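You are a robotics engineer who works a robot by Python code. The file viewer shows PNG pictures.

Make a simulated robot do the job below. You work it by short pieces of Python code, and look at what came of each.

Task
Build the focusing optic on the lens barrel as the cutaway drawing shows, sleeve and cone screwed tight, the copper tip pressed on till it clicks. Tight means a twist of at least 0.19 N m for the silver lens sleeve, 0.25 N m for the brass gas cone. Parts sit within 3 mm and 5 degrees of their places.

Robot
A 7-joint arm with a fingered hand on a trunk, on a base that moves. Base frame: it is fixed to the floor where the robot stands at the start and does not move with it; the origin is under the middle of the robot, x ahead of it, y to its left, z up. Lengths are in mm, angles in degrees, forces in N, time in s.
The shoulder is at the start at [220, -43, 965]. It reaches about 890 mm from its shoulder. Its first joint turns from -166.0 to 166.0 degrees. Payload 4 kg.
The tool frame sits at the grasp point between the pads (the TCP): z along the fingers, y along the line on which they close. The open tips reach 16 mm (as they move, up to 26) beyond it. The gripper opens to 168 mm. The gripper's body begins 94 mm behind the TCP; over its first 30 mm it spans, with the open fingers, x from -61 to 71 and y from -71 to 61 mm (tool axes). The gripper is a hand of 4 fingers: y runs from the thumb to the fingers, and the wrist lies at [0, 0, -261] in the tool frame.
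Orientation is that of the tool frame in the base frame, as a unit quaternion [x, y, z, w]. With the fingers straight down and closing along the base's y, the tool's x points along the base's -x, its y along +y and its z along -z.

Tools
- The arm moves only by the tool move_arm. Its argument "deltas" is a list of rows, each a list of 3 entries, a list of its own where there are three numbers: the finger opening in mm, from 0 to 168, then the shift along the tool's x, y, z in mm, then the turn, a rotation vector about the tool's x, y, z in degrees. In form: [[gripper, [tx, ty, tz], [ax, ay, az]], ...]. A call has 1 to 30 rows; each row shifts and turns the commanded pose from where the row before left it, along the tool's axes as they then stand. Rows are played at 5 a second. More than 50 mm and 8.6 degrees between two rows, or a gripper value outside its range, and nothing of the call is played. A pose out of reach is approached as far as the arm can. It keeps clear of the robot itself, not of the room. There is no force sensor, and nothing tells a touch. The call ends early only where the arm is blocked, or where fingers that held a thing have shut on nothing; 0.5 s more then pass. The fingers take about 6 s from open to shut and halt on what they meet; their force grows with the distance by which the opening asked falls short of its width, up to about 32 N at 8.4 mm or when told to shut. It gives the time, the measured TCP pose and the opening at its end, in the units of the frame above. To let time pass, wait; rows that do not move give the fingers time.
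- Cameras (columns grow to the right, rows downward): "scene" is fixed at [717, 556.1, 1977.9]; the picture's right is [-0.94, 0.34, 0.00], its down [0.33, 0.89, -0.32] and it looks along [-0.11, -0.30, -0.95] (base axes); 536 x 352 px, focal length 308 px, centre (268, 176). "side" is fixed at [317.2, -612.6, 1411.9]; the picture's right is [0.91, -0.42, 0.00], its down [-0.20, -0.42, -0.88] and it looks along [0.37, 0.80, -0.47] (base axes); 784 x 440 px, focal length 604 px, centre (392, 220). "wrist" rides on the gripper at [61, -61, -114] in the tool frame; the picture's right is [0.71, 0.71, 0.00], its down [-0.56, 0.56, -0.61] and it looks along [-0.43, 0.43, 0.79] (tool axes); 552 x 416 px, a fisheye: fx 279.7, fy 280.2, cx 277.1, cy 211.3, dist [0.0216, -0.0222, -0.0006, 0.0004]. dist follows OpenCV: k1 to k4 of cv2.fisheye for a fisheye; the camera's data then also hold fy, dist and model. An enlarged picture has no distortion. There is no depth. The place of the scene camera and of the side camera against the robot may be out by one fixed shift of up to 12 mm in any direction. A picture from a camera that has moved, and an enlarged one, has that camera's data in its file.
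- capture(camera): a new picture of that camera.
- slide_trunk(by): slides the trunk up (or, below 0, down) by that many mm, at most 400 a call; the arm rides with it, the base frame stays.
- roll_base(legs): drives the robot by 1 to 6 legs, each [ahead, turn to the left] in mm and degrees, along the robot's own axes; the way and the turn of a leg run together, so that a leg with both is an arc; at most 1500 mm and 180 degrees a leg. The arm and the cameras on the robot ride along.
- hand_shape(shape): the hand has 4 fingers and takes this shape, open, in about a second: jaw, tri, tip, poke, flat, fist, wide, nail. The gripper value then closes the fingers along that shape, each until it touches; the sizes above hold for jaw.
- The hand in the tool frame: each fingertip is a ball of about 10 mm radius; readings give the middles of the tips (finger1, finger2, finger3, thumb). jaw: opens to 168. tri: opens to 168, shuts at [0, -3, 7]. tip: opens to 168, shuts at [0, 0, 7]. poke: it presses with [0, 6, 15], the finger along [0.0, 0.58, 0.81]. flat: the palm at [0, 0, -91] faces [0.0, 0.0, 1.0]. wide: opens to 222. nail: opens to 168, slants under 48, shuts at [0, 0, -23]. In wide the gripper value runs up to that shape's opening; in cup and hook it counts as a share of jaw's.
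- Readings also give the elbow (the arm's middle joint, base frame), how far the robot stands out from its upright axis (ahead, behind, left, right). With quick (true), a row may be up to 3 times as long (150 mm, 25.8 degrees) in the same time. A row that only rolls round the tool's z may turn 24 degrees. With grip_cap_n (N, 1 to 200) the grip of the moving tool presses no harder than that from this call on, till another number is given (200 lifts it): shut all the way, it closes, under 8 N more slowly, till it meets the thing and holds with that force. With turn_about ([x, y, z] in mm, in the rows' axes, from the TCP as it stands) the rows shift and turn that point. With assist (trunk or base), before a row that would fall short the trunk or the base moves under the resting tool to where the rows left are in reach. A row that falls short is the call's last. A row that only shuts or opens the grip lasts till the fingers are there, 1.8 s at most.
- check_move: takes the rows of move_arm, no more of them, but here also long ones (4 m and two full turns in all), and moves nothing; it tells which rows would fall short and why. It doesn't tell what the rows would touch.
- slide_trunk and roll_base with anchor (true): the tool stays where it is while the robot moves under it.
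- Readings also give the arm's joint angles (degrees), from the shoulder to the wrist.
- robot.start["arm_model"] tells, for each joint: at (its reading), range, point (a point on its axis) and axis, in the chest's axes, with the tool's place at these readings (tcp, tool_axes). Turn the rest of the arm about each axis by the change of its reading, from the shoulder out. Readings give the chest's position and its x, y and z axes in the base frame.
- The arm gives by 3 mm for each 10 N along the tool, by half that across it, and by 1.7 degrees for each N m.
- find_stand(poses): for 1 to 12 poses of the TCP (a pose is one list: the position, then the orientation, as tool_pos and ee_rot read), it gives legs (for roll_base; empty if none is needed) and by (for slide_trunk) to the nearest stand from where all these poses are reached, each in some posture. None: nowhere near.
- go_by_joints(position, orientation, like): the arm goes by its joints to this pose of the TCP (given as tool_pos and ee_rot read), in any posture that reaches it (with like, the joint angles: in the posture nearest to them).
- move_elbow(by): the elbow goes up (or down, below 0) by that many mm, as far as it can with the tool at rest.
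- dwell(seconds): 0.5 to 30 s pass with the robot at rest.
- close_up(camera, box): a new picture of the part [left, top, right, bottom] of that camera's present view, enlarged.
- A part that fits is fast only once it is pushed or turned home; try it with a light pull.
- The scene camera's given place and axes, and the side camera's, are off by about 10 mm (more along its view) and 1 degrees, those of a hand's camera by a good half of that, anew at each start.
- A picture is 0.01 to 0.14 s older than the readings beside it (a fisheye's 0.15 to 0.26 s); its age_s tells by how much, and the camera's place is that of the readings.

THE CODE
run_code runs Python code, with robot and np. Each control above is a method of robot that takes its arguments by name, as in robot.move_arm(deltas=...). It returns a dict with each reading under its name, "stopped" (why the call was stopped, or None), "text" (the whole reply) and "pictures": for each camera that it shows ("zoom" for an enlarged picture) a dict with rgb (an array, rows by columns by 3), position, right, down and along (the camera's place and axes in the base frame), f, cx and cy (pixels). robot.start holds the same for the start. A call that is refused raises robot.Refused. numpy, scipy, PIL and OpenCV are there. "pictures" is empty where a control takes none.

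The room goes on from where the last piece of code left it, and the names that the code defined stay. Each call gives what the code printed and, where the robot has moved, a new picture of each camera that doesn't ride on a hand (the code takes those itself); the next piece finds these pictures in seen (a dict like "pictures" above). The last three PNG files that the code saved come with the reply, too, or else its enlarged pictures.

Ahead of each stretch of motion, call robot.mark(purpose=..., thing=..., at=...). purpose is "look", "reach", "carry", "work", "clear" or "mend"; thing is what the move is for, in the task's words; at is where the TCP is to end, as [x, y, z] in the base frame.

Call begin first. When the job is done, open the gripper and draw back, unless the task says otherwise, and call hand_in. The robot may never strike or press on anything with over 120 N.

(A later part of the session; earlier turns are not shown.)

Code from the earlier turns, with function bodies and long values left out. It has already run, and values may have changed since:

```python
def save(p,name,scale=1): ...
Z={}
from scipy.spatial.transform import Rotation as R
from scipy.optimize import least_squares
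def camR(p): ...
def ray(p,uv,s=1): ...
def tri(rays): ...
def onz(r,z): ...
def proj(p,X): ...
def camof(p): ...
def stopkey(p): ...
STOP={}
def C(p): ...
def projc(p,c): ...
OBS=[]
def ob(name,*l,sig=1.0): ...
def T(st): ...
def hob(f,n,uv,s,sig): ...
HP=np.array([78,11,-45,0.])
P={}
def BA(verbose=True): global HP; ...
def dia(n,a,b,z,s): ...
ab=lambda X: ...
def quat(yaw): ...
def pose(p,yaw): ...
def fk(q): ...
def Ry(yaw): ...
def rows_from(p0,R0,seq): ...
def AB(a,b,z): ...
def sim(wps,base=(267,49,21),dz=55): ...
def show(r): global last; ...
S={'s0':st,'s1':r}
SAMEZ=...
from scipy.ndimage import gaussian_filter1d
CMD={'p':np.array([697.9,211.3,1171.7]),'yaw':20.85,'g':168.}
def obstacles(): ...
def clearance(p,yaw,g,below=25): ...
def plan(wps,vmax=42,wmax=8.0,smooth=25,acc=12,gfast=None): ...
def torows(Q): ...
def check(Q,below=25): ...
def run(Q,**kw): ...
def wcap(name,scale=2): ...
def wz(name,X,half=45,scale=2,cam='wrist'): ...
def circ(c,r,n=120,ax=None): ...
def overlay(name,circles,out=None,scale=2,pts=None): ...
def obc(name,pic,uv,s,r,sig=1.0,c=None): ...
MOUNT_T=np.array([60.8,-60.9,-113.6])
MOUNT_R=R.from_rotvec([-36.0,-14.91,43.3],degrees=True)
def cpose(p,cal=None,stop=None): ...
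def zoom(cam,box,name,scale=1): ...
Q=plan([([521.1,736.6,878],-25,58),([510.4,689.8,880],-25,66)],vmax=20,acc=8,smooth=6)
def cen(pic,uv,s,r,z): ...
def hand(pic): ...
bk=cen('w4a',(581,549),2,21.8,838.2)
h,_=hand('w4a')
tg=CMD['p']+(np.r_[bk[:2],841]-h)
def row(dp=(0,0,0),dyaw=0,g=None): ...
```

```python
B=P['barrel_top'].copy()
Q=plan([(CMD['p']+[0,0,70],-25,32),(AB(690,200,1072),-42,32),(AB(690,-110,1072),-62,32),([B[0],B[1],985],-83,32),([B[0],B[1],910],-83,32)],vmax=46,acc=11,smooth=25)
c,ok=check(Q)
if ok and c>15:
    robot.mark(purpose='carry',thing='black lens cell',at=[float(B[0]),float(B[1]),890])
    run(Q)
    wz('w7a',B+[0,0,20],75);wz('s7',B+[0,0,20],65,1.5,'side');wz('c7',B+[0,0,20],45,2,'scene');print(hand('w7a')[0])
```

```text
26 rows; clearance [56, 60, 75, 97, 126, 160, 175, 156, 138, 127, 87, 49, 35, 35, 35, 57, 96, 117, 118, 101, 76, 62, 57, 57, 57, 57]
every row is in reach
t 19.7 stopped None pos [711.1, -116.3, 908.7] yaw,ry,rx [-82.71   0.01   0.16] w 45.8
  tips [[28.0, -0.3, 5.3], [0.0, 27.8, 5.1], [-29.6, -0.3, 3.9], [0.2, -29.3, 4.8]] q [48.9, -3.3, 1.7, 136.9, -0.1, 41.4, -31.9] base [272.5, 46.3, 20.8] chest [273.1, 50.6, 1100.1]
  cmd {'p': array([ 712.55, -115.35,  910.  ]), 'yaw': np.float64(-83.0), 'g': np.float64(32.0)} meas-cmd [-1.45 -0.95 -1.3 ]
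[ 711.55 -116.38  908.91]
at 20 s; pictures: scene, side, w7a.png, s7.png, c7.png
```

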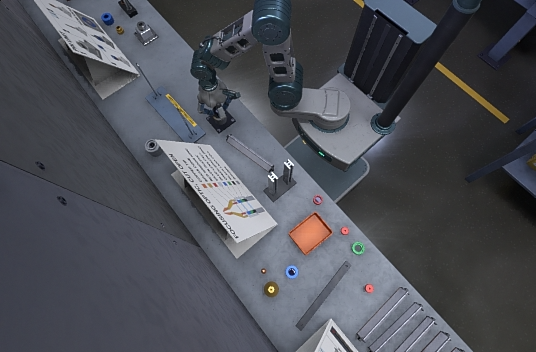

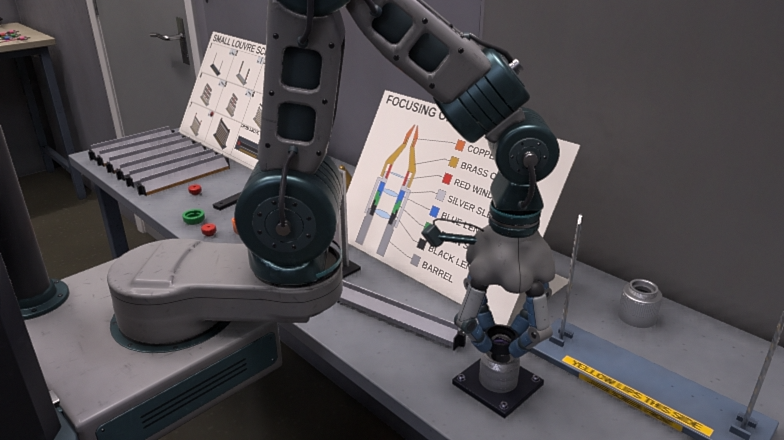

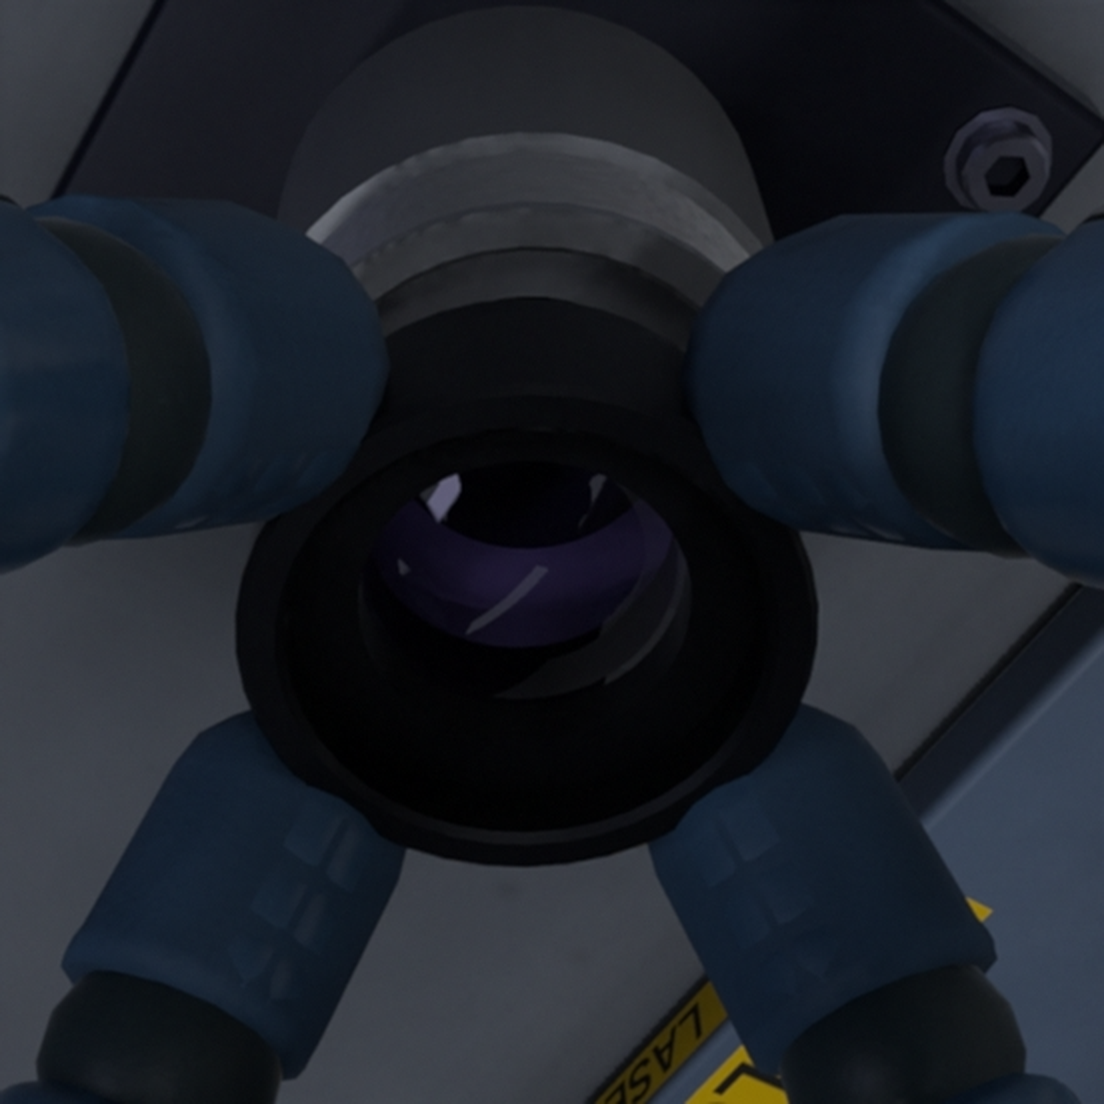

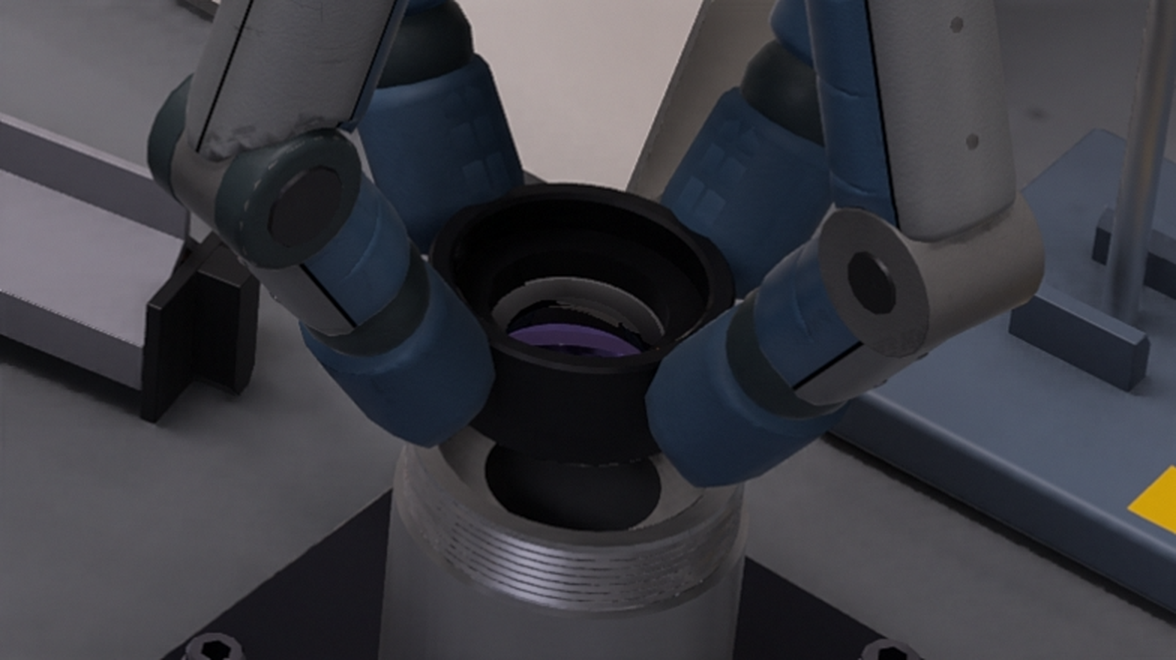

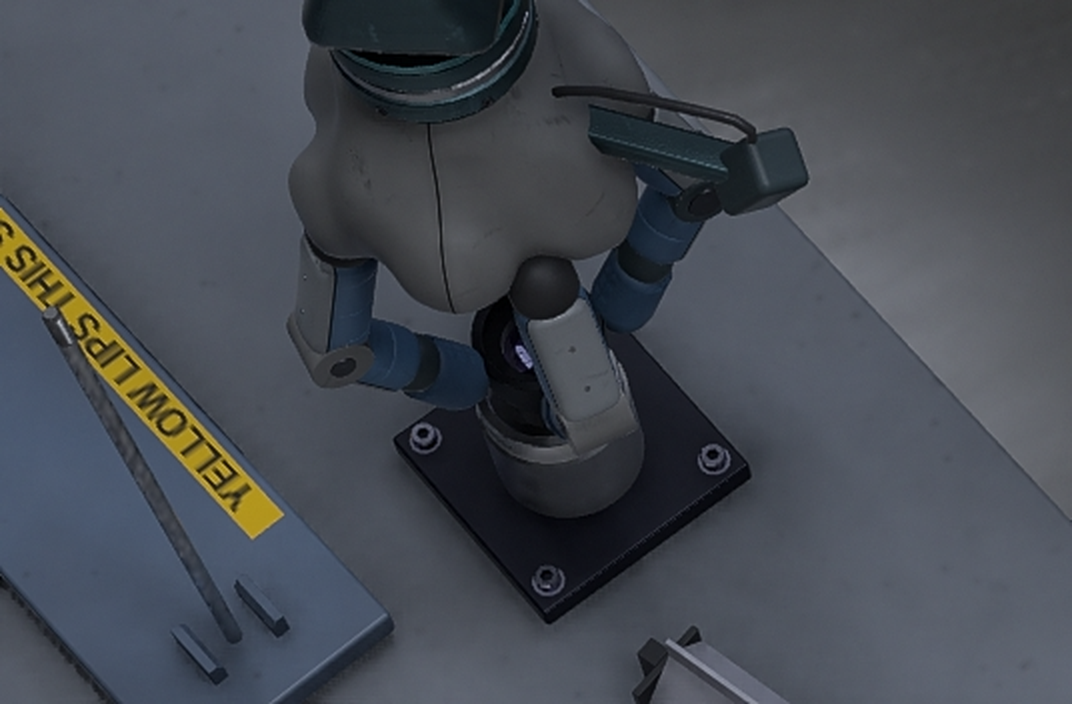

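```python
wcap('w7');wz('w7b',B+[0,0,-30],95)
cs=[(P[k],2.5) for k in ('boltA','boltB','boltC')]+[(P['boltA']+P['boltC']-P['boltB'],2.5),(B,24.1),(B-[0,0,12],26),(B-[0,0,47],26)]
overlay('w7b',cs);overlay('w7',cs+[(P['yel_c3'],1),(P['yel_c1'],1),(P['yel_c2'],1),(P['sleeve_top'],20.7)])
c0=np.array([711.5,-116.5,907.]);overlay('s7',[(c0,21.8),(c0-[0,0,19.5],18.8),(B,24.1)],scale=1.5)
```

```text
at 20 s; pictures: w7b.png, w7.png, s7.png
```

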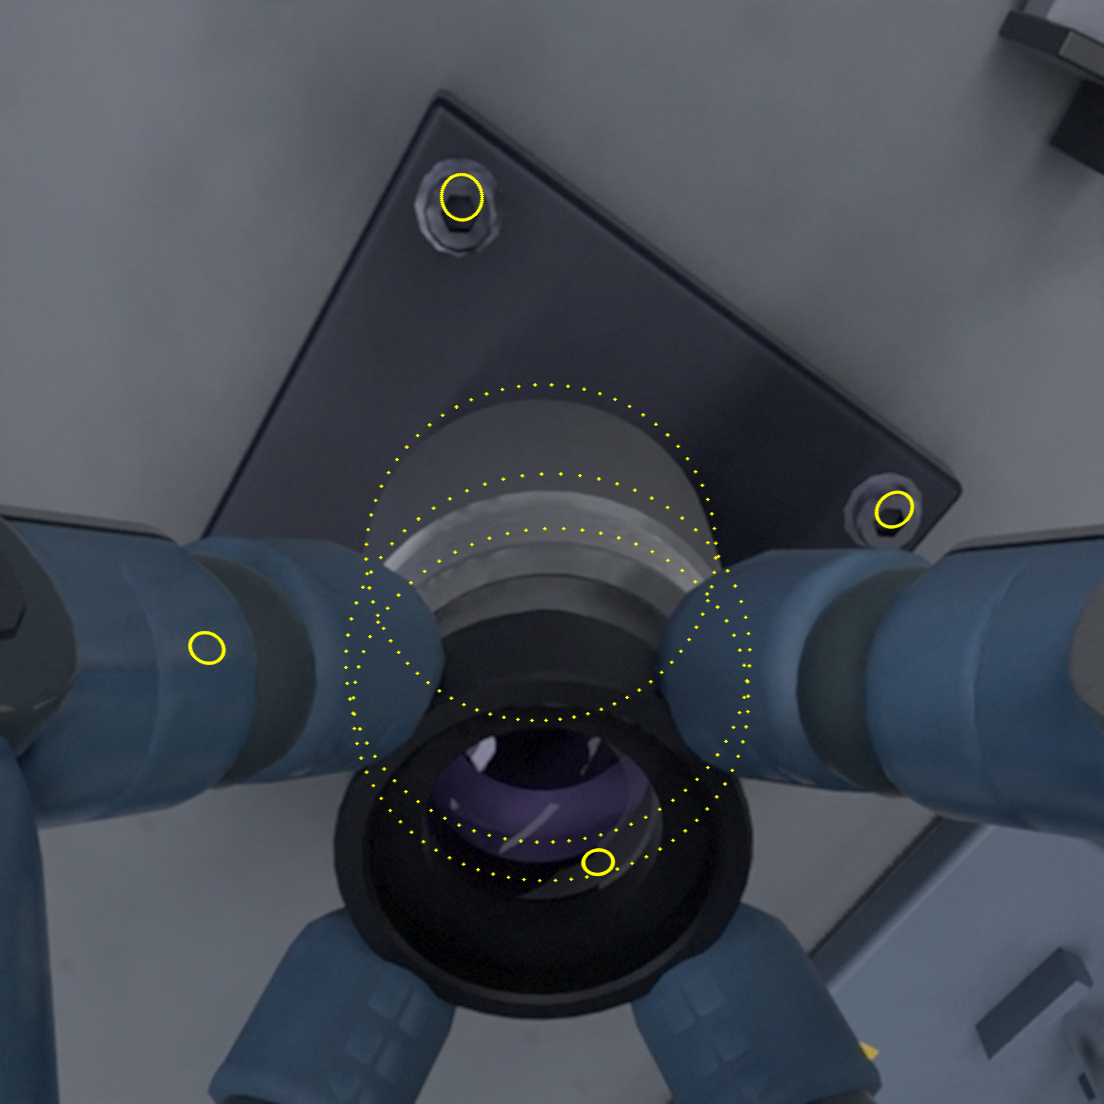

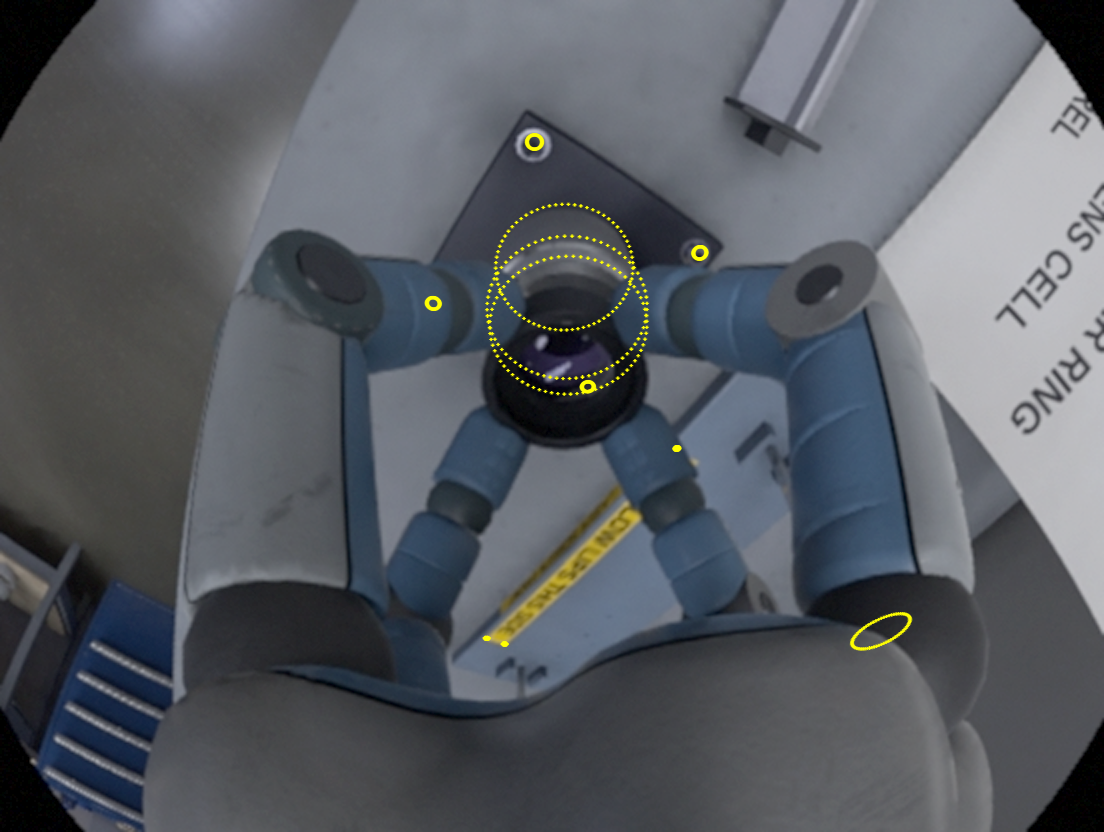

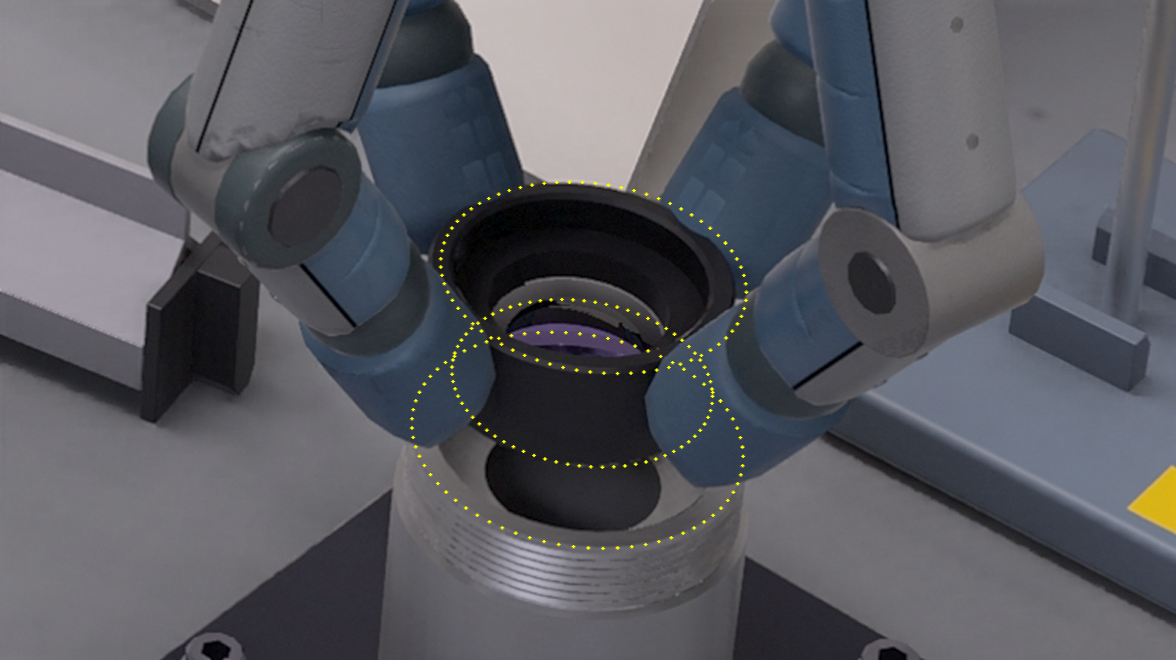

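```python
ob('boltA',('w7b',(459,212),2));ob('boltD',('w7b',(891,520),2),('barrel_scene',(521.5,474),2));SAMEZ[0].append('boltD')
ob('yel_c4',('w7b',(880,1051),2),('barrel_scene',(228,437),2),('s7',(1127,508),1.5),sig=1.5);SAMEZ[4].append('yel_c4')
P['held1']=c0.copy()
obc('held1','s7',(582,277.5),1.5,21.5,1.5);obc('held1','w7a',(527,629),2,21.5,3)
T7=T(S['w7a'])
hob(lambda hp:T7([-0.5,-0.5,hp[4]]),'s7',OBS[-2][2],1,3);hob(lambda hp:T7([-0.5,-0.5,hp[4]]),'w7a',OBS[-1][2],1,5)
HP=np.r_[HP[:4],2.]
BA(False);print(list(STOP.values()))
for k in ('barrel_top','boltA','boltB','boltC','boltD','held1','spot2','green','blue'):print(k,P[k])
print('bolt centre',np.mean([P['bolt'+k] for k in 'ABCD'],0))
from scipy.ndimage import map_coordinates
def near(q,c,r,ax,uv):
    e=proj(q,circ(c,r,360,ax));i=np.argmin(((e-uv)**2).sum(1));t=e[(i+1)%360]-e[i-1];t/=np.linalg.norm(t);nn=np.array([t[1],-t[0]]);return (uv-e[i])@nn,nn
def snap(pic,uv,nn,w=2.5):
    im=np.asarray(Z[pic]['rgb']).astype(float);s=np.arange(-w-1,w+1.01,.25);t=np.array([-nn[1],nn[0]])
    pr=0
    for k in range(-2,3):
        xy=uv+s[:,None]*nn+k*t-0.5;pr=pr+np.stack([map_coordinates(im[...,c],[xy[:,1],xy[:,0]],order=1,mode='nearest') for c in range(3)],1)
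    g=np.linalg.norm(gaussian_filter1d(pr/5,2.5,axis=0,order=1),axis=1)[4:-4];i=np.argmax(g);return uv+s[4:-4][i]*nn,g[i]
def fit(c0,groups,tilt=2.0,dosnap=True,zs=None,verbose=True):
    L=[]
    for pic,s,dz,r,uvs in groups:
        q=C(pic)
        for uv in uvs:
            uv=np.array(uv,float)/s
            if dosnap: uv=snap(pic,uv,near(q,np.array(c0)+[0,0,dz],r,None,uv)[1])[0]
            L.append((q,dz,r,uv))
    def cc(x,dz): return x[:3]+R.from_rotvec([x[3],x[4],0],degrees=True).apply([0,0,dz])
    f=lambda x:np.r_[[near(q,cc(x,dz),r,x[3:],uv)[0]/.6 for q,dz,r,uv in L],x[3:]/tilt,(x[2]-c0[2])/(zs or 100)]
    s=least_squares(f,np.r_[c0,0,0],loss='soft_l1',diff_step=None)
    if verbose: print('fit',s.x,'sd',np.sqrt(np.diag(np.linalg.pinv(s.jac.T@s.jac))),'res',np.round(s.fun*.6,1))
    return s.x
def cs_(x,prof):
    x=np.r_[x,0,0][:5];return [(x[:3]+R.from_rotvec([x[3],x[4],0],degrees=True).apply([0,0,dz]),r,x[3:]) for dz,r in prof]
xb=fit(P['held1'],[('s7',1.5,-.5,21.8,[(580,183),(540,185),(620,190),(735,290),(430,258)]),('s7',1.5,-18.3,19.9,[(600,464),(560,461),(480,431),(640,460)]),
 ('w7a',2,-.5,21.8,[(236,625),(818,610),(527,866),(430,852),(620,853),(245,570),(245,685),(808,675)]),('w7a',2,-18.3,19.9,[(530,297),(440,313),(620,315)])])
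xB=fit(P['barrel_top'],[('barrel_side',1.5,0,24.1,[(580,44),(520,55),(660,58),(720,104),(742,150),(470,88)]),('barrel_side',1.5,-8,13,[(518,165),(669,178),(590,121),(640,135),(545,131)]),
  ('w7a',2,-12,26,[(520,132),(420,150),(620,148),(340,198),(700,195)]),('w7a',2,-47,26,[(515,6),(400,38),(640,40),(295,160),(748,160)]),
  ('barrel_scene',2,0,24.1,[(520,216),(480,228),(453,262)]),('barrel_scene',2,-8,13,[(488,291),(564,291),(526,258),(526,326)])],tilt=.01)
prof=[(-.5,21.8),(-18.3,19.9)];bp=[(0,24.1),(-12,26),(-47,26)]
overlay('s7',cs_(xb,prof)+cs_(xB,bp),scale=1.5);overlay('w7a',cs_(xb,prof)+cs_(xB,bp))
```

```text
cost 82.63512649500663 n 383 176
scene [-9.28  8.12 14.6   0.15 -1.07  0.66] [1.28 1.51 1.62 0.08 0.07 0.05]
side [  5.78   8.86 -10.57   0.09  -0.19  -0.08] [0.73 1.62 1.13 0.07 0.05 0.06]
wrist [-4.62  4.58 -0.47 -0.37  0.48  0.03] [0.51 1.02 1.28 0.11 0.11 0.09]
hp [ 76.26  10.43 -49.08   0.14   1.45]
  big yel_c4 w7b [440.  525.5] [-2.9  -8.61]
  big yel_c4 barrel_scene [114.  218.5] [6.18 0.11]
  big yel_c4 s7 [751.33 338.67] [  2.77 -10.5 ]
[array([ 0.31,  0.07, -0.09, -0.06,  0.03,  0.  ]), array([-0.02, -0.21, -0.74, -0.03,  0.09, -0.  ]), array([-0.39,  0.44,  0.47, -0.05, -0.03, -0.02]), array([ 0.02, -0.21,  0.27,  0.14, -0.07,  0.02])]
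barrel_top [ 713.   -116.09  876.26]
boltA [666.8  -94.36 834.94]
boltB [ 690.69 -162.3   834.96]
boltC [ 758.77 -138.42  834.92]
boltD [734.31 -70.58 834.88]
held1 [ 710.51 -116.27  907.23]
spot2 [686.71 116.67 818.52]
green [409.71 556.65 835.32]
blue [661.24 549.21 835.3 ]
bolt centre [ 712.64 -116.41  834.92]
fit [ 710.47 -116.39  907.45    1.35    0.63] sd [0.09 0.09 0.09 0.37 0.47] res [ 0.  -0.2 -0.7 -1.7 -0.7  0.7 -0.2  0.1 -0.9  0.5  0.1 -0.1 -0.2  0.8  0.2  0.1  1.2 -1.1 -0.1  0.7  0.4  0.2  0. ]
fit [ 712.63 -116.65  877.01    0.      0.  ] sd [0.07 0.07 0.12 0.01 0.01] res [-0.3 -0.5 -0.5 -0.5 -0.5 -0.2  0.3  0.6  0.4  0.4  0.3 -0.1  0.1  0.  -0.3  2.2 -0.3 -0.2  0.   0.5  0.5  1.   0.6  0.4  0.6  0.1  1.3 -0.7  0.   0.   0. ]
at 20 s; pictures: s7.png, w7a.png
```

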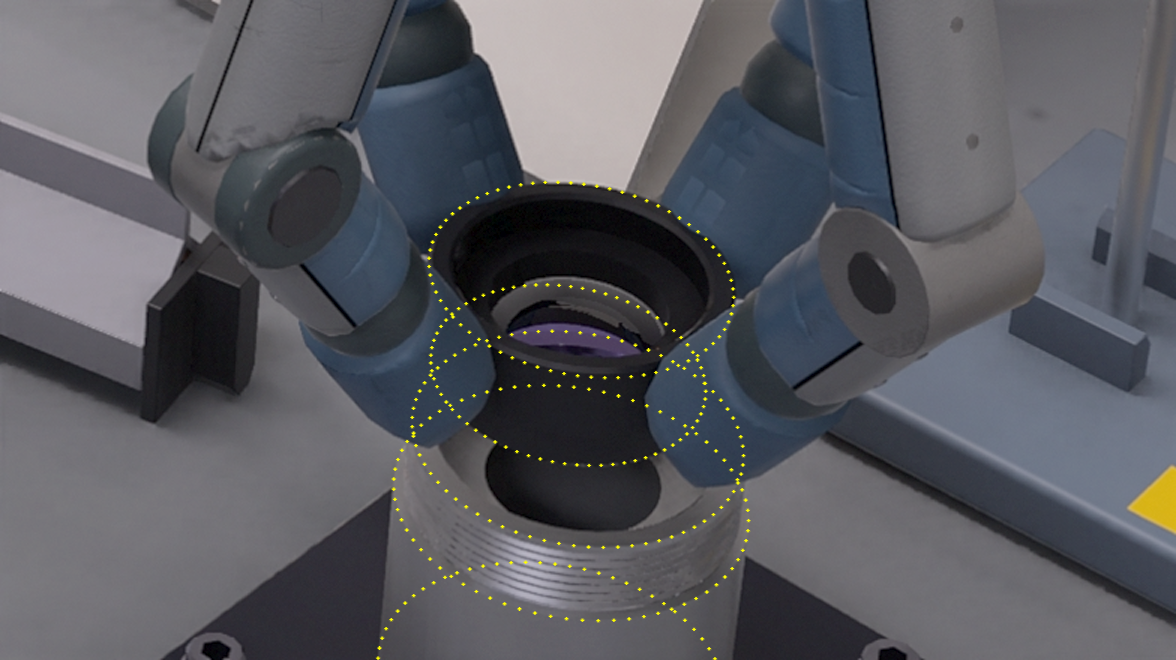

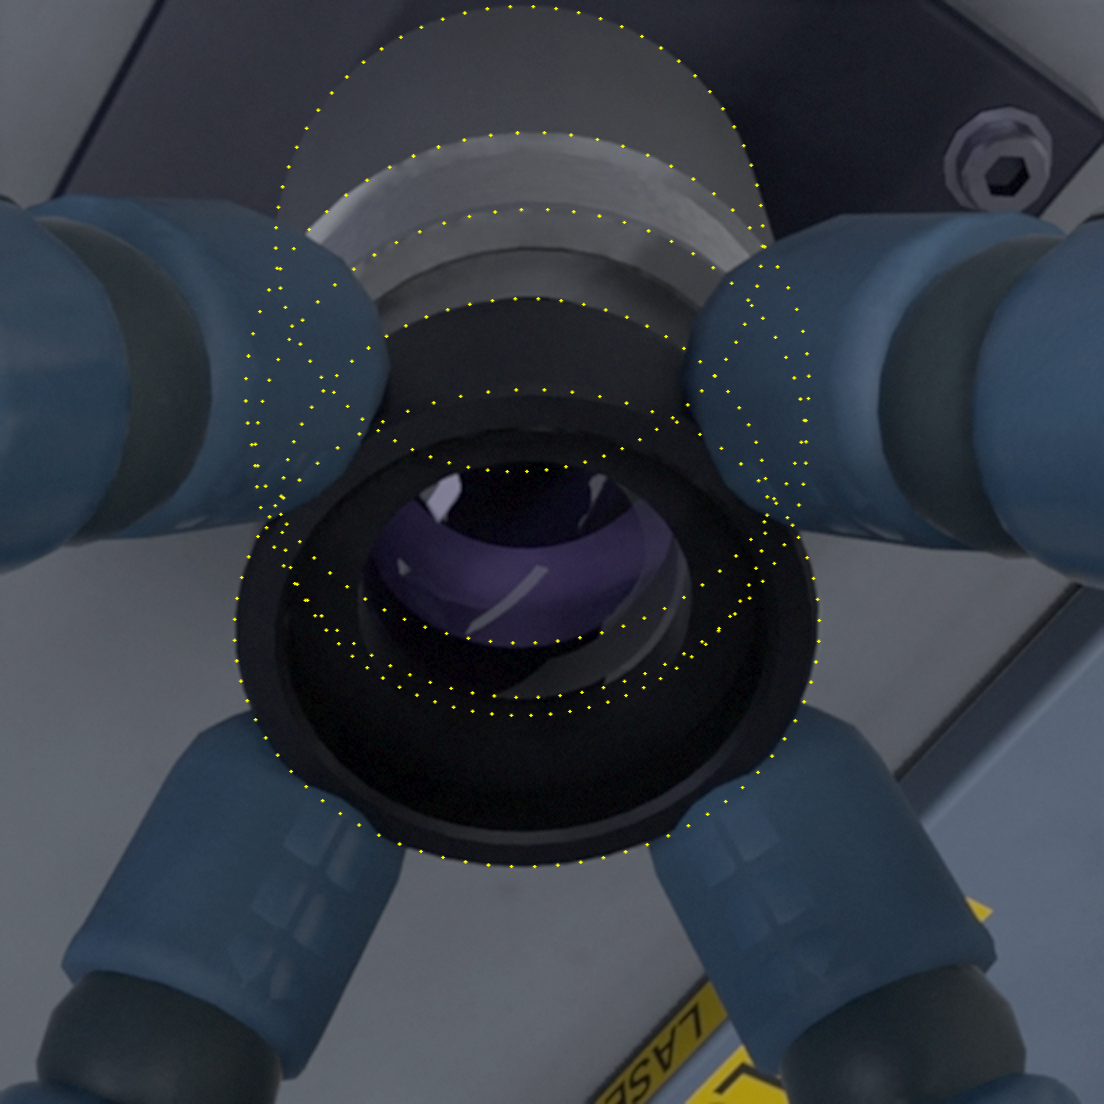

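```python
OBS[:]=[(('yel_c3',)+o[1:] if (o[0]=='yel_c4' and o[1]=='s7') else o) for o in OBS]
BA(False)
for k in ('barrel_top','held1','spot2','green','blue'):print(k,P[k])
print('bolt centre',np.mean([P['bolt'+k] for k in 'ABCD'],0))
G1=[('s7',1.5,-.5,21.8,[(580,183),(540,185),(620,190),(735,290),(430,258)]),('s7',1.5,-18.3,19.9,[(600,464),(560,461),(480,431),(640,460)]),
 ('w7a',2,-.5,21.8,[(236,625),(818,610),(527,866),(430,852),(620,853),(245,570),(245,685),(808,675)]),('w7a',2,-18.3,19.9,[(530,297),(440,313),(620,315)])]
xb=fit(P['held1'],G1)
GB=[('barrel_side',1.5,0,24.1,[(580,44),(520,55),(660,58),(720,104),(742,150),(470,88)]),('barrel_side',1.5,-8,13,[(518,165),(669,178),(590,121),(640,135),(545,131)]),
  ('w7a',2,-12,26,[(520,132),(420,150),(620,148),(340,198),(700,195)]),('w7a',2,-47,26,[(515,6),(400,38),(640,40),(295,160),(748,160)]),
  ('barrel_scene',2,0,24.1,[(520,216),(480,228),(453,262)]),('barrel_scene',2,-8,13,[(488,291),(564,291),(526,258),(526,326)])]
xB=fit(P['barrel_top'],GB,tilt=.01)
B=(xB[:3]+P['barrel_top'])/2
bot=cs_(xb,[(-17,1)])[0][0];d=np.r_[(B-bot)[:2],B[2]+1.5+19.5-xb[2]];print(B,bot,d)
assert np.abs(d[:2]).max()<4
run(plan([(CMD['p']+d,-83,32)],vmax=5,acc=4))
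xp=xb+np.r_[d,0,0]
wz('w8a',B+[0,0,12],75);wz('s8',B+[0,0,20],65,1.5,'side');print(hand('w8a')[0])
overlay('s8',cs_(xp,prof)+cs_(B,bp),scale=1.5);overlay('w8a',cs_(xp,prof)+cs_(B,bp))
```

```text
cost 31.118301402685823 n 383 176
scene [-9.2   8.01 14.46  0.14 -1.07  0.64] [1.25 1.5  1.62 0.08 0.07 0.05]
side [  6.09   9.01 -10.86   0.09  -0.22  -0.02] [0.74 1.61 1.12 0.06 0.05 0.06]
wrist [-4.82  4.5  -1.01 -0.41  0.56  0.05] [0.5  1.02 1.27 0.11 0.1  0.09]
hp [ 76.28  10.51 -49.1    0.17   1.75]
  big hand w0 [139.5  69. ] [1.62 1.2 ]
barrel_top [ 712.91 -116.13  875.79]
held1 [ 710.6  -116.3   906.84]
spot2 [686.55 116.65 818.58]
green [409.5  556.74 835.52]
blue [661.03 549.39 835.49]
bolt centre [ 712.71 -116.32  834.43]
fit [ 710.43 -116.23  906.96   -0.17   -1.35] sd [0.1  0.11 0.11 0.48 0.55] res [ 0.2 -0.9  0.3 -1.2 -0.6 -0.1 -0.7 -0.1 -1.6 -0.3 -1.5 -0.5 -0.7 -0.   0.5 -1.3 -1.2 -1.4 -0.4 -0.1 -0.  -0.4  0. ]
fit [ 712.89 -116.51  876.37    0.     -0.  ] sd [0.07 0.07 0.12 0.01 0.01] res [-0.1 -0.6  0.   0.3  0.2 -0.9 -0.6  1.4  0.8  1.1  0.1  0.4  0.5  0.5 -0.2  2.4  0.1  0.2  0.1  0.4 -0.3  0.4  0.2  0.3  0.7  0.   0.7 -0.2  0.  -0.   0. ]
[ 712.9  -116.32  876.08] [ 710.83 -116.28  889.97] [ 2.07 -0.04 -9.88]
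t 20.9 stopped None pos [714.6, -116.0, 900.8] yaw,ry,rx [-82.71   0.01   0.16] w 45.6
  tips [[28.0, -0.3, 5.3], [0.0, 27.8, 5.1], [-29.6, -0.3, 3.9], [0.2, -29.3, 4.8]] q [48.7, -3.3, 3.7, 136.8, -0.1, 39.5, -31.7] base [272.5, 46.3, 20.8] chest [273.2, 50.6, 1100.1]
  cmd {'p': array([ 714.61, -115.4 ,  900.12]), 'yaw': np.float64(-83.0), 'g': np.float64(32.0)} meas-cmd [-0.01 -0.6   0.68]
[ 714.76 -116.33  901.03]
at 21 s; pictures: scene, side, s8.png, w8a.png
```

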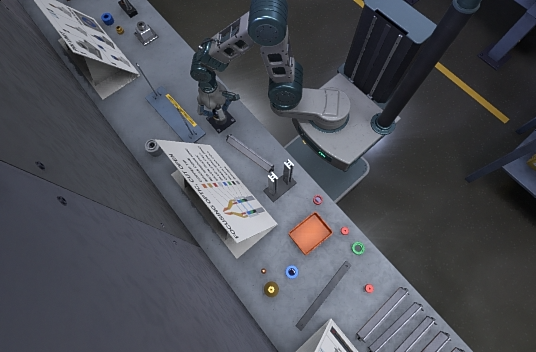

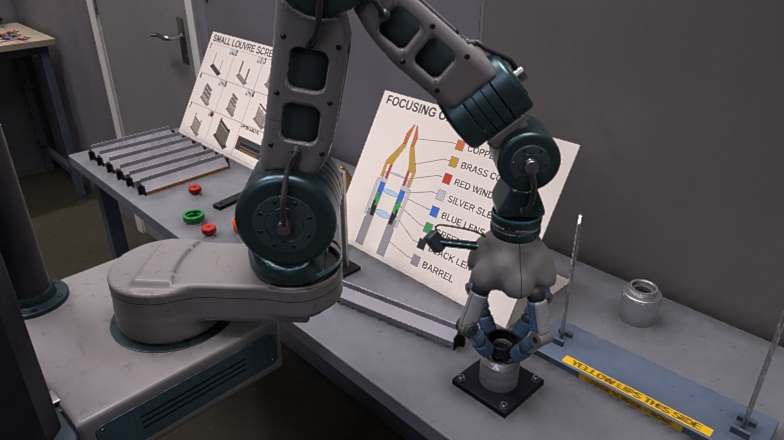

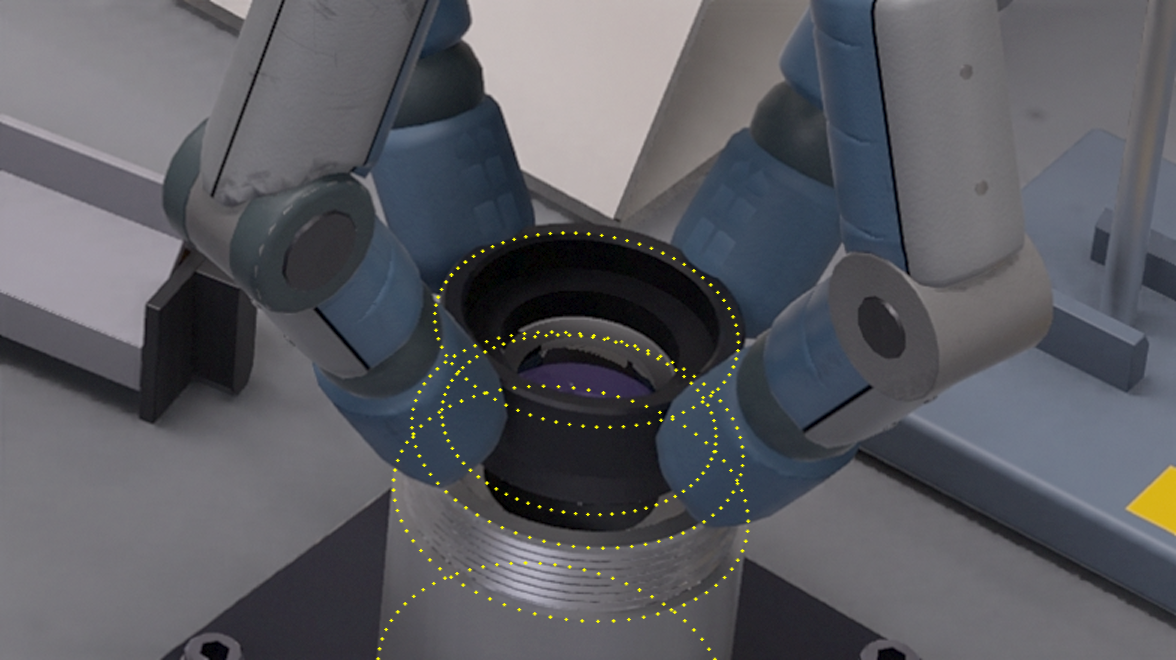

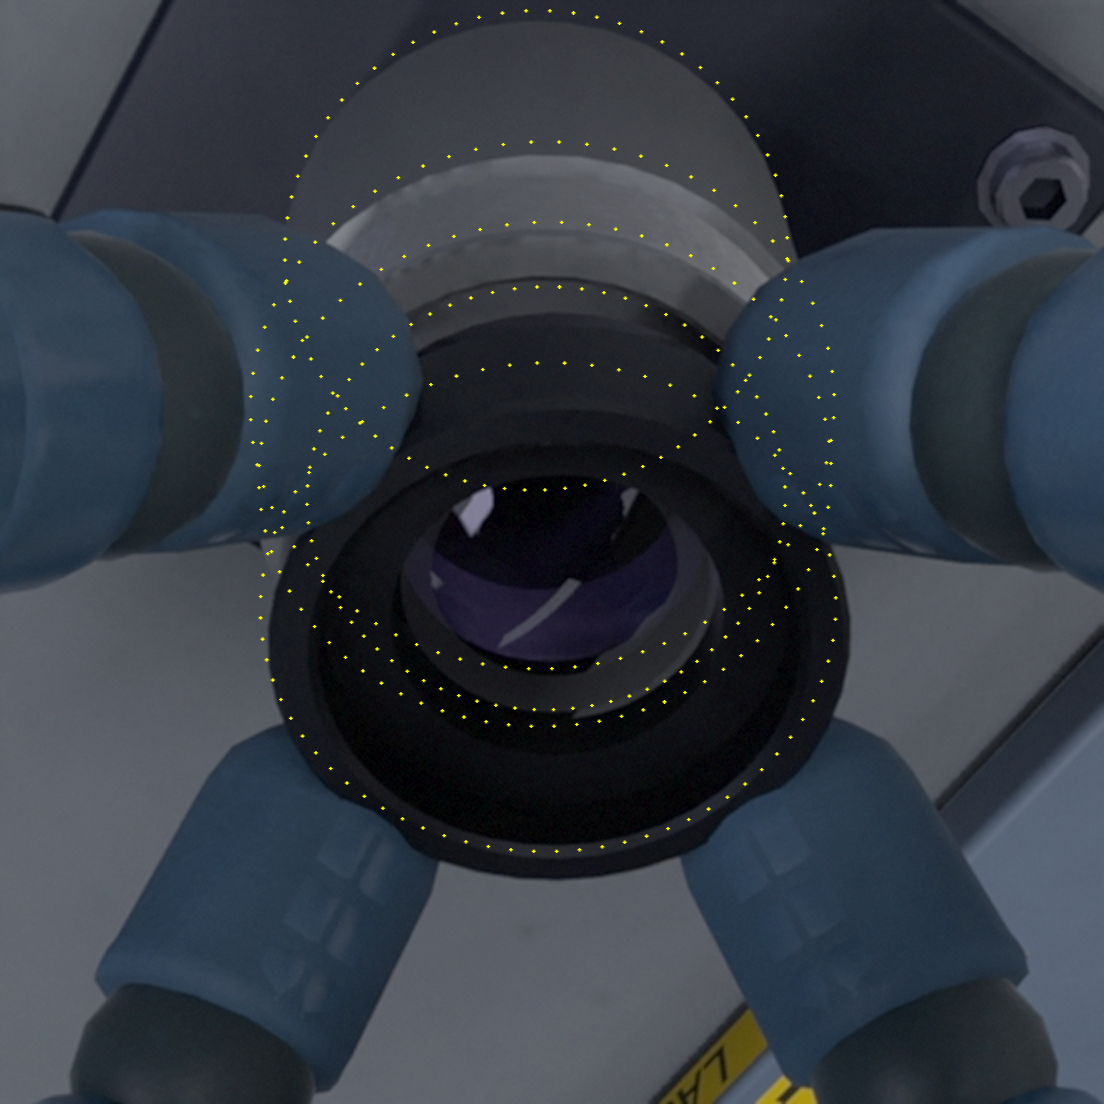

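```python
def reg(pic,s,circles,points=()):
    k=Z[pic]['_k'];STOP[k]=np.zeros(6);q=C(pic);L=[]
    for c,r,uvs in circles:
        for uv in uvs:
            uv=np.array(uv,float)/s;L.append((c,r,snap(pic,uv,near(q,c,r,None,uv)[1],1.5)[0]))
    def f(x):
        STOP[k]=x;q=C(pic)
        return np.r_[[near(q,c,r,None,uv)[0]/.8 for c,r,uv in L],np.ravel([(proj(q,X)[0]-np.array(uv)/s)/.7 for X,uv in points]),x/[.6,.6,.6,.12,.12,.12]]
    so=least_squares(f,np.zeros(6),loss='soft_l1');STOP[k]=so.x;print('reg',so.x,np.round(so.fun,1))
def hand(pic):
    p=Z[pic];cpose(p);x=STOP.get(p['_k'],np.zeros(6));Rt=R.from_matrix(p['_R'])*R.from_rotvec(x[3:],degrees=True)*MOUNT_R.inv();return p['_o']+p['_R']@x[:3]-Rt.apply(MOUNT_T),Rt
zz=lambda dz:B+[0,0,dz]
reg('w8a',2,[(zz(-12),26,[(545,155),(440,174),(650,171),(360,219),(730,212)]),(zz(-47),26,[(540,21),(420,53),(660,50),(310,170),(772,170)])],[(P['boltD'],(1043,199))])
print(hand('w8a')[0],hand('w7a')[0])
xb2=fit(xb[:3]+hand('w8a')[0]-hand('w7a')[0],[('s8',1.5,-.5,21.8,[(580,223),(540,227),(630,229),(745,330),(441,300)]),('s8',1.5,-18.3,19.9,[(600,505),(560,500),(640,502)]),
 ('w8a',2,-.5,21.8,[(269,640),(850,625),(560,879),(462,865),(652,866),(278,583),(278,698),(840,688)]),('w8a',2,-18.3,19.9,[(560,313),(470,329),(650,330)])],tilt=.5)
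print(xb[:3]+hand('w8a')[0]-hand('w7a')[0],B)
overlay('s8',cs_(xb2,prof)+cs_(B,bp),scale=1.5)
```

```text
reg [ 0.03 -0.87 -0.5   0.02  0.   -0.02] [ 0.1 -0.   0.5  0.2  0.3 -0.7 -0.5 -0.3  0.9 -0.2  0.4 -0.1  0.  -1.5 -0.8  0.2  0.  -0.1]
[ 713.95 -115.67  900.86] [ 711.26 -116.16  908.78]
fit [ 713.41 -116.05  898.59   -0.14   -0.9 ] sd [0.09 0.1  0.11 0.34 0.53] res [ 0.   0.1 -0.  -1.4 -0.3 -0.6 -0.1 -1.7 -0.3 -2.4 -1.  -0.8 -0.6  0.1 -1.  -2.2 -1.  -1.1 -1.6 -0.2 -1.1 -0. ]
[ 713.13 -115.74  899.05] [ 712.9  -116.32  876.08]
at 21 s; pictures: s8.png
```

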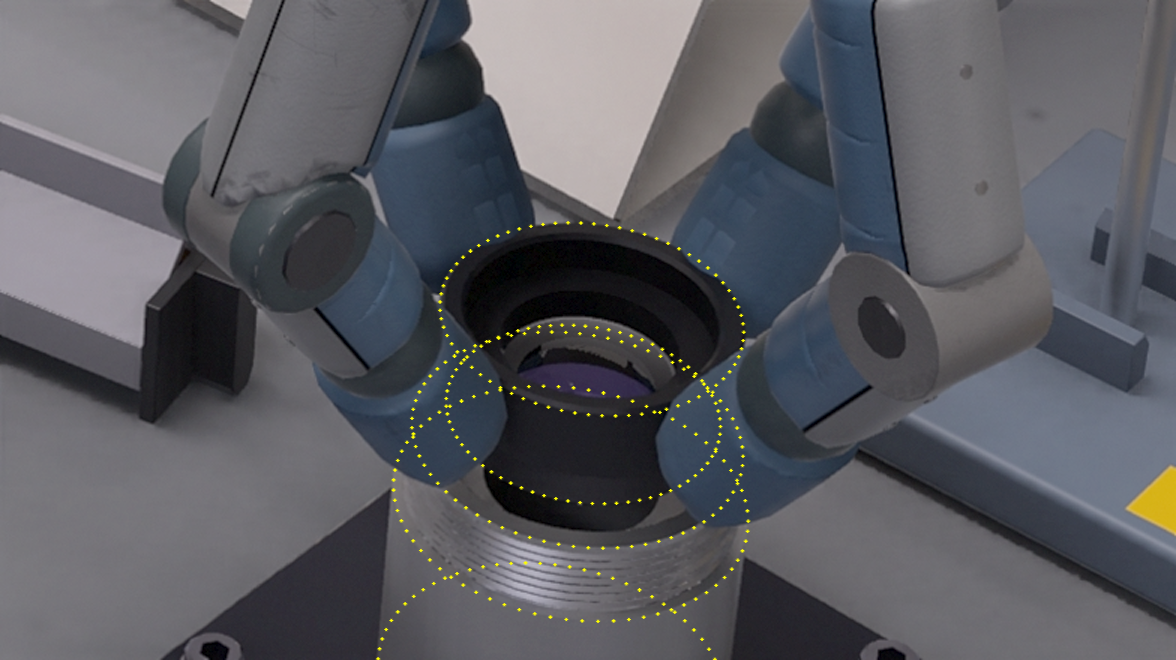

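```python
run([row((-.5,-.3,-2)),row((-.5,-.3,-5)),row((-.5,-.3,-8)),row((-.5,-.3,-10)),row((-.5,-.3,-11))])
wz('w9a',B+[0,0,12],75);wz('s9',B+[0,0,20],65,1.5,'side');print(hand('w9a')[0])
overlay('s9',cs_(zz(12),[(-.5,21.8)])+cs_(B,bp[:1]),scale=1.5);overlay('w9a',cs_(zz(12),[(-.5,21.8)])+cs_(B,bp))
```

```text
t 22.4 stopped None pos [713.0, -115.8, 890.7] yaw,ry,rx [-82.71   0.01   0.16] w 46.1
  tips [[28.0, -0.3, 5.3], [0.6, 26.9, 4.9], [-29.6, -0.3, 3.9], [0.2, -29.3, 4.8]] q [48.8, -3.2, 5.6, 137.4, -0.1, 37.0, -31.9] base [272.5, 46.3, 20.8] chest [273.0, 50.7, 1100.1]
  cmd {'p': array([ 714.11, -115.7 ,  889.12]), 'yaw': np.float64(-83.0), 'g': np.float64(32.0)} meas-cmd [-1.11 -0.1   1.58]
[ 713.35 -116.47  890.16]
at 22 s; pictures: scene, side, s9.png, w9a.png
```

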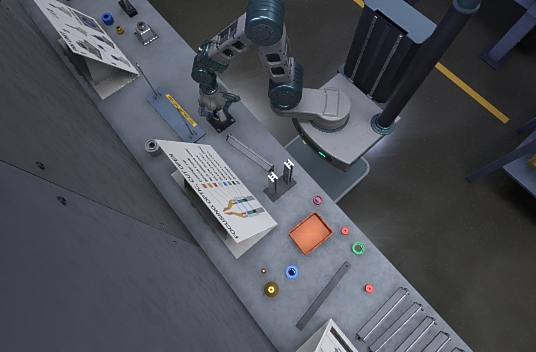

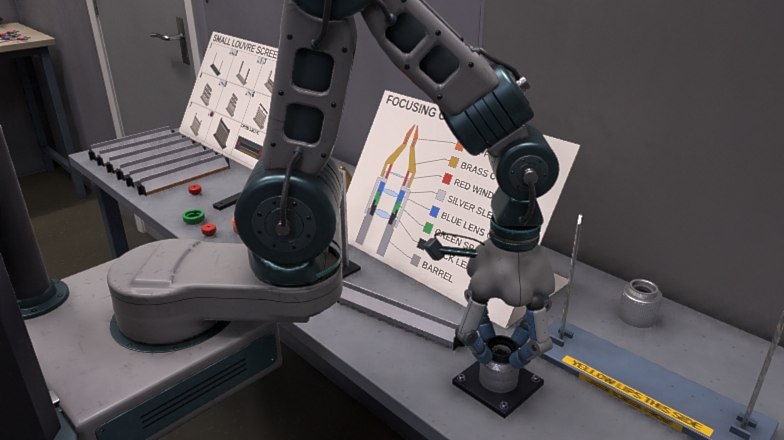

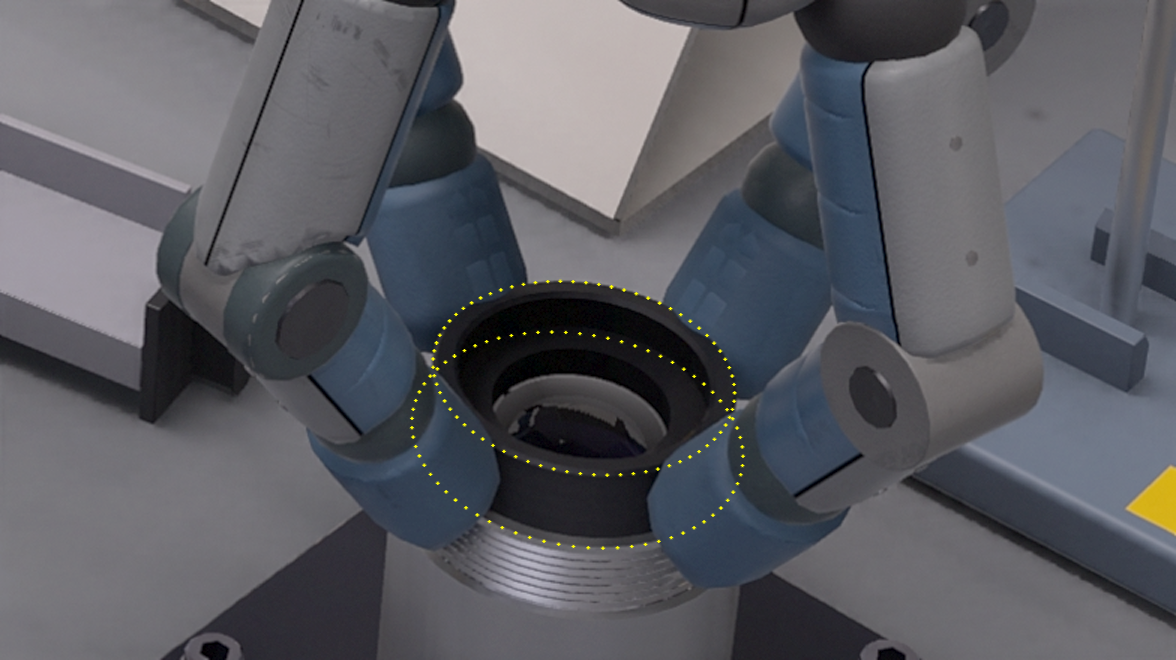

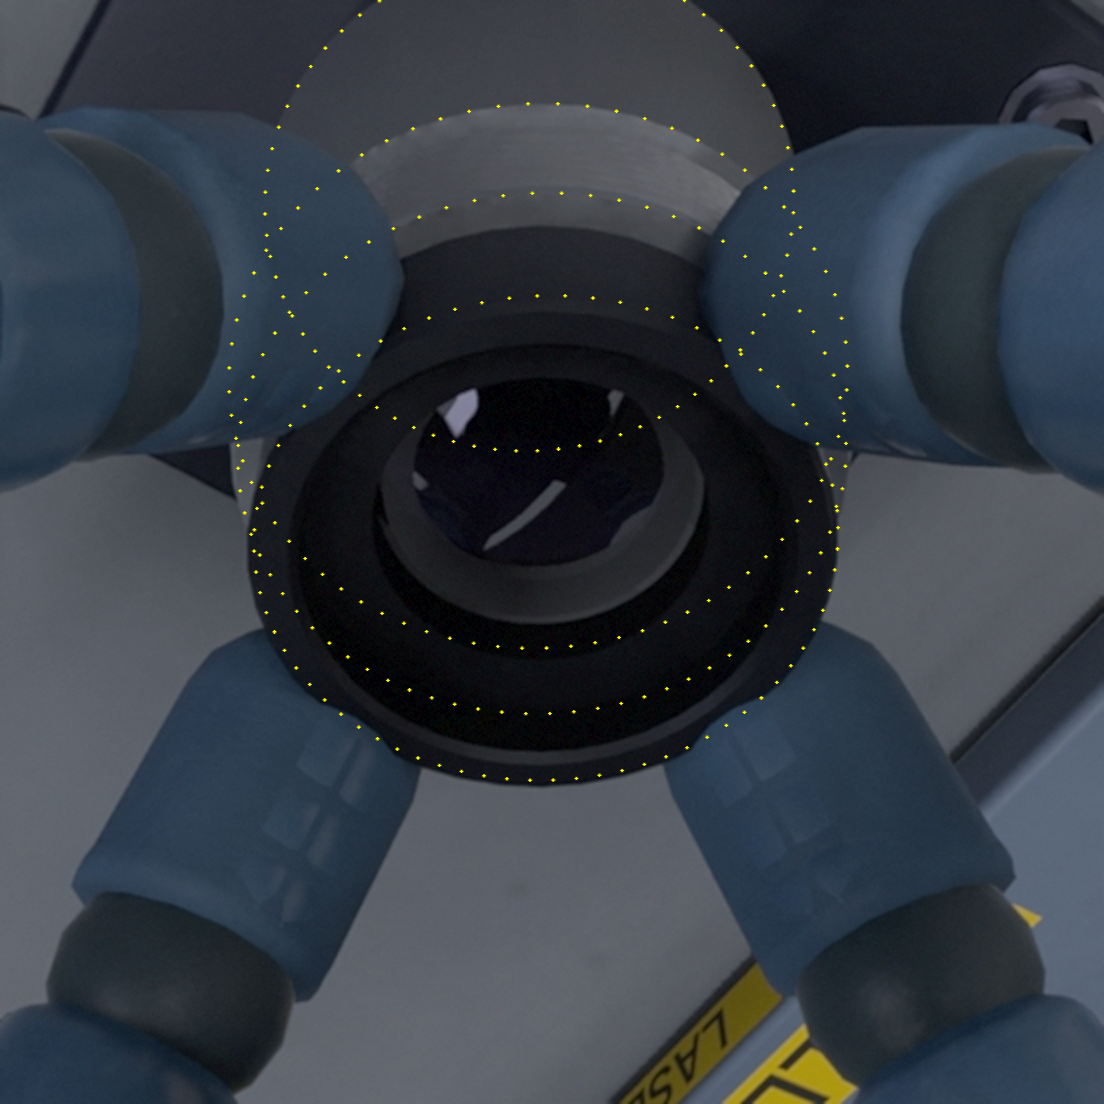

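```python
BC=CMD['p'][:2].copy()
def F(x): return [float(v) for v in x]
robot.mark(purpose='clear',thing='black lens cell',at=F(CMD['p']+[0,0,50]))
run([row(g=62),row((0,0,6),g=62),row((0,0,24),g=62),row((0,0,50),g=62)])
wz('s10',B+[0,0,20],65,1.5,'side');overlay('s10',cs_(zz(12),[(-.5,21.8)]),scale=1.5)
gr=P['green'].copy()
Q=plan([([B[0]-3,B[1]+5,990],-80,62),(AB(690,-110,1072),-62,62),(AB(680,170,1072),-42,64),([gr[0]+1,gr[1]+.5,925],-25,66),([gr[0]+1,gr[1]+.5,875],-25,66)],vmax=46,acc=13,smooth=25)
c,ok=check(Q,18)
if ok and c>15:
    robot.mark(purpose='reach',thing='green spacer ring',at=F(gr+[0,0,3]))
    run(Q);wcap('w11')
    wz('w11a',gr,60);overlay('w11a',cs_(gr,[(-.5,21.8),(-6,13),(-12,21.8)]));print(hand('w11a')[0])
```

```text
t 24.4 stopped None pos [713.7, -115.9, 939.3] yaw,ry,rx [-82.71   0.09   0.08] w 62.5
  tips [[39.9, 0.4, 5.4], [-0.3, 40.0, 5.7], [-39.8, -0.5, 7.2], [-0.7, -39.1, 6.2]] q [48.8, -3.0, -2.4, 134.3, -0.1, 48.2, -32.1] base [272.5, 46.3, 20.8] chest [273.4, 50.5, 1100.1]
  cmd {'p': array([ 714.11, -115.7 ,  939.12]), 'yaw': np.float64(-83.0), 'g': np.float64(62.0)} meas-cmd [-0.41 -0.2   0.18]
23 rows; clearance [56, 57, 61, 74, 98, 110, 109, 86, 53, 42, 42, 42, 44, 70, 100, 131, 157, 185, 214, 218, 207, 202, 200]
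every row is in reach
t 29.4 stopped None pos [411.6, 557.3, 874.8] yaw,ry,rx [-24.96  -0.14   0.09] w 66.9
  tips [[42.2, 0.4, 5.8], [-0.2, 42.5, 5.8], [-41.7, -0.2, 7.0], [0.0, -42.4, 5.4]] q [-42.0, -26.2, 20.9, 119.1, 0.2, 39.9, 23.9] base [272.5, 46.3, 20.8] chest [273.0, 50.9, 1100.0]
  cmd {'p': array([410.5 , 557.24, 875.  ]), 'yaw': np.float64(-25.0), 'g': np.float64(66.0)} meas-cmd [ 1.1   0.06 -0.2 ]
[411.49 557.61 874.72]
at 29 s; pictures: scene, side, s10.png, w11.png, w11a.png
```

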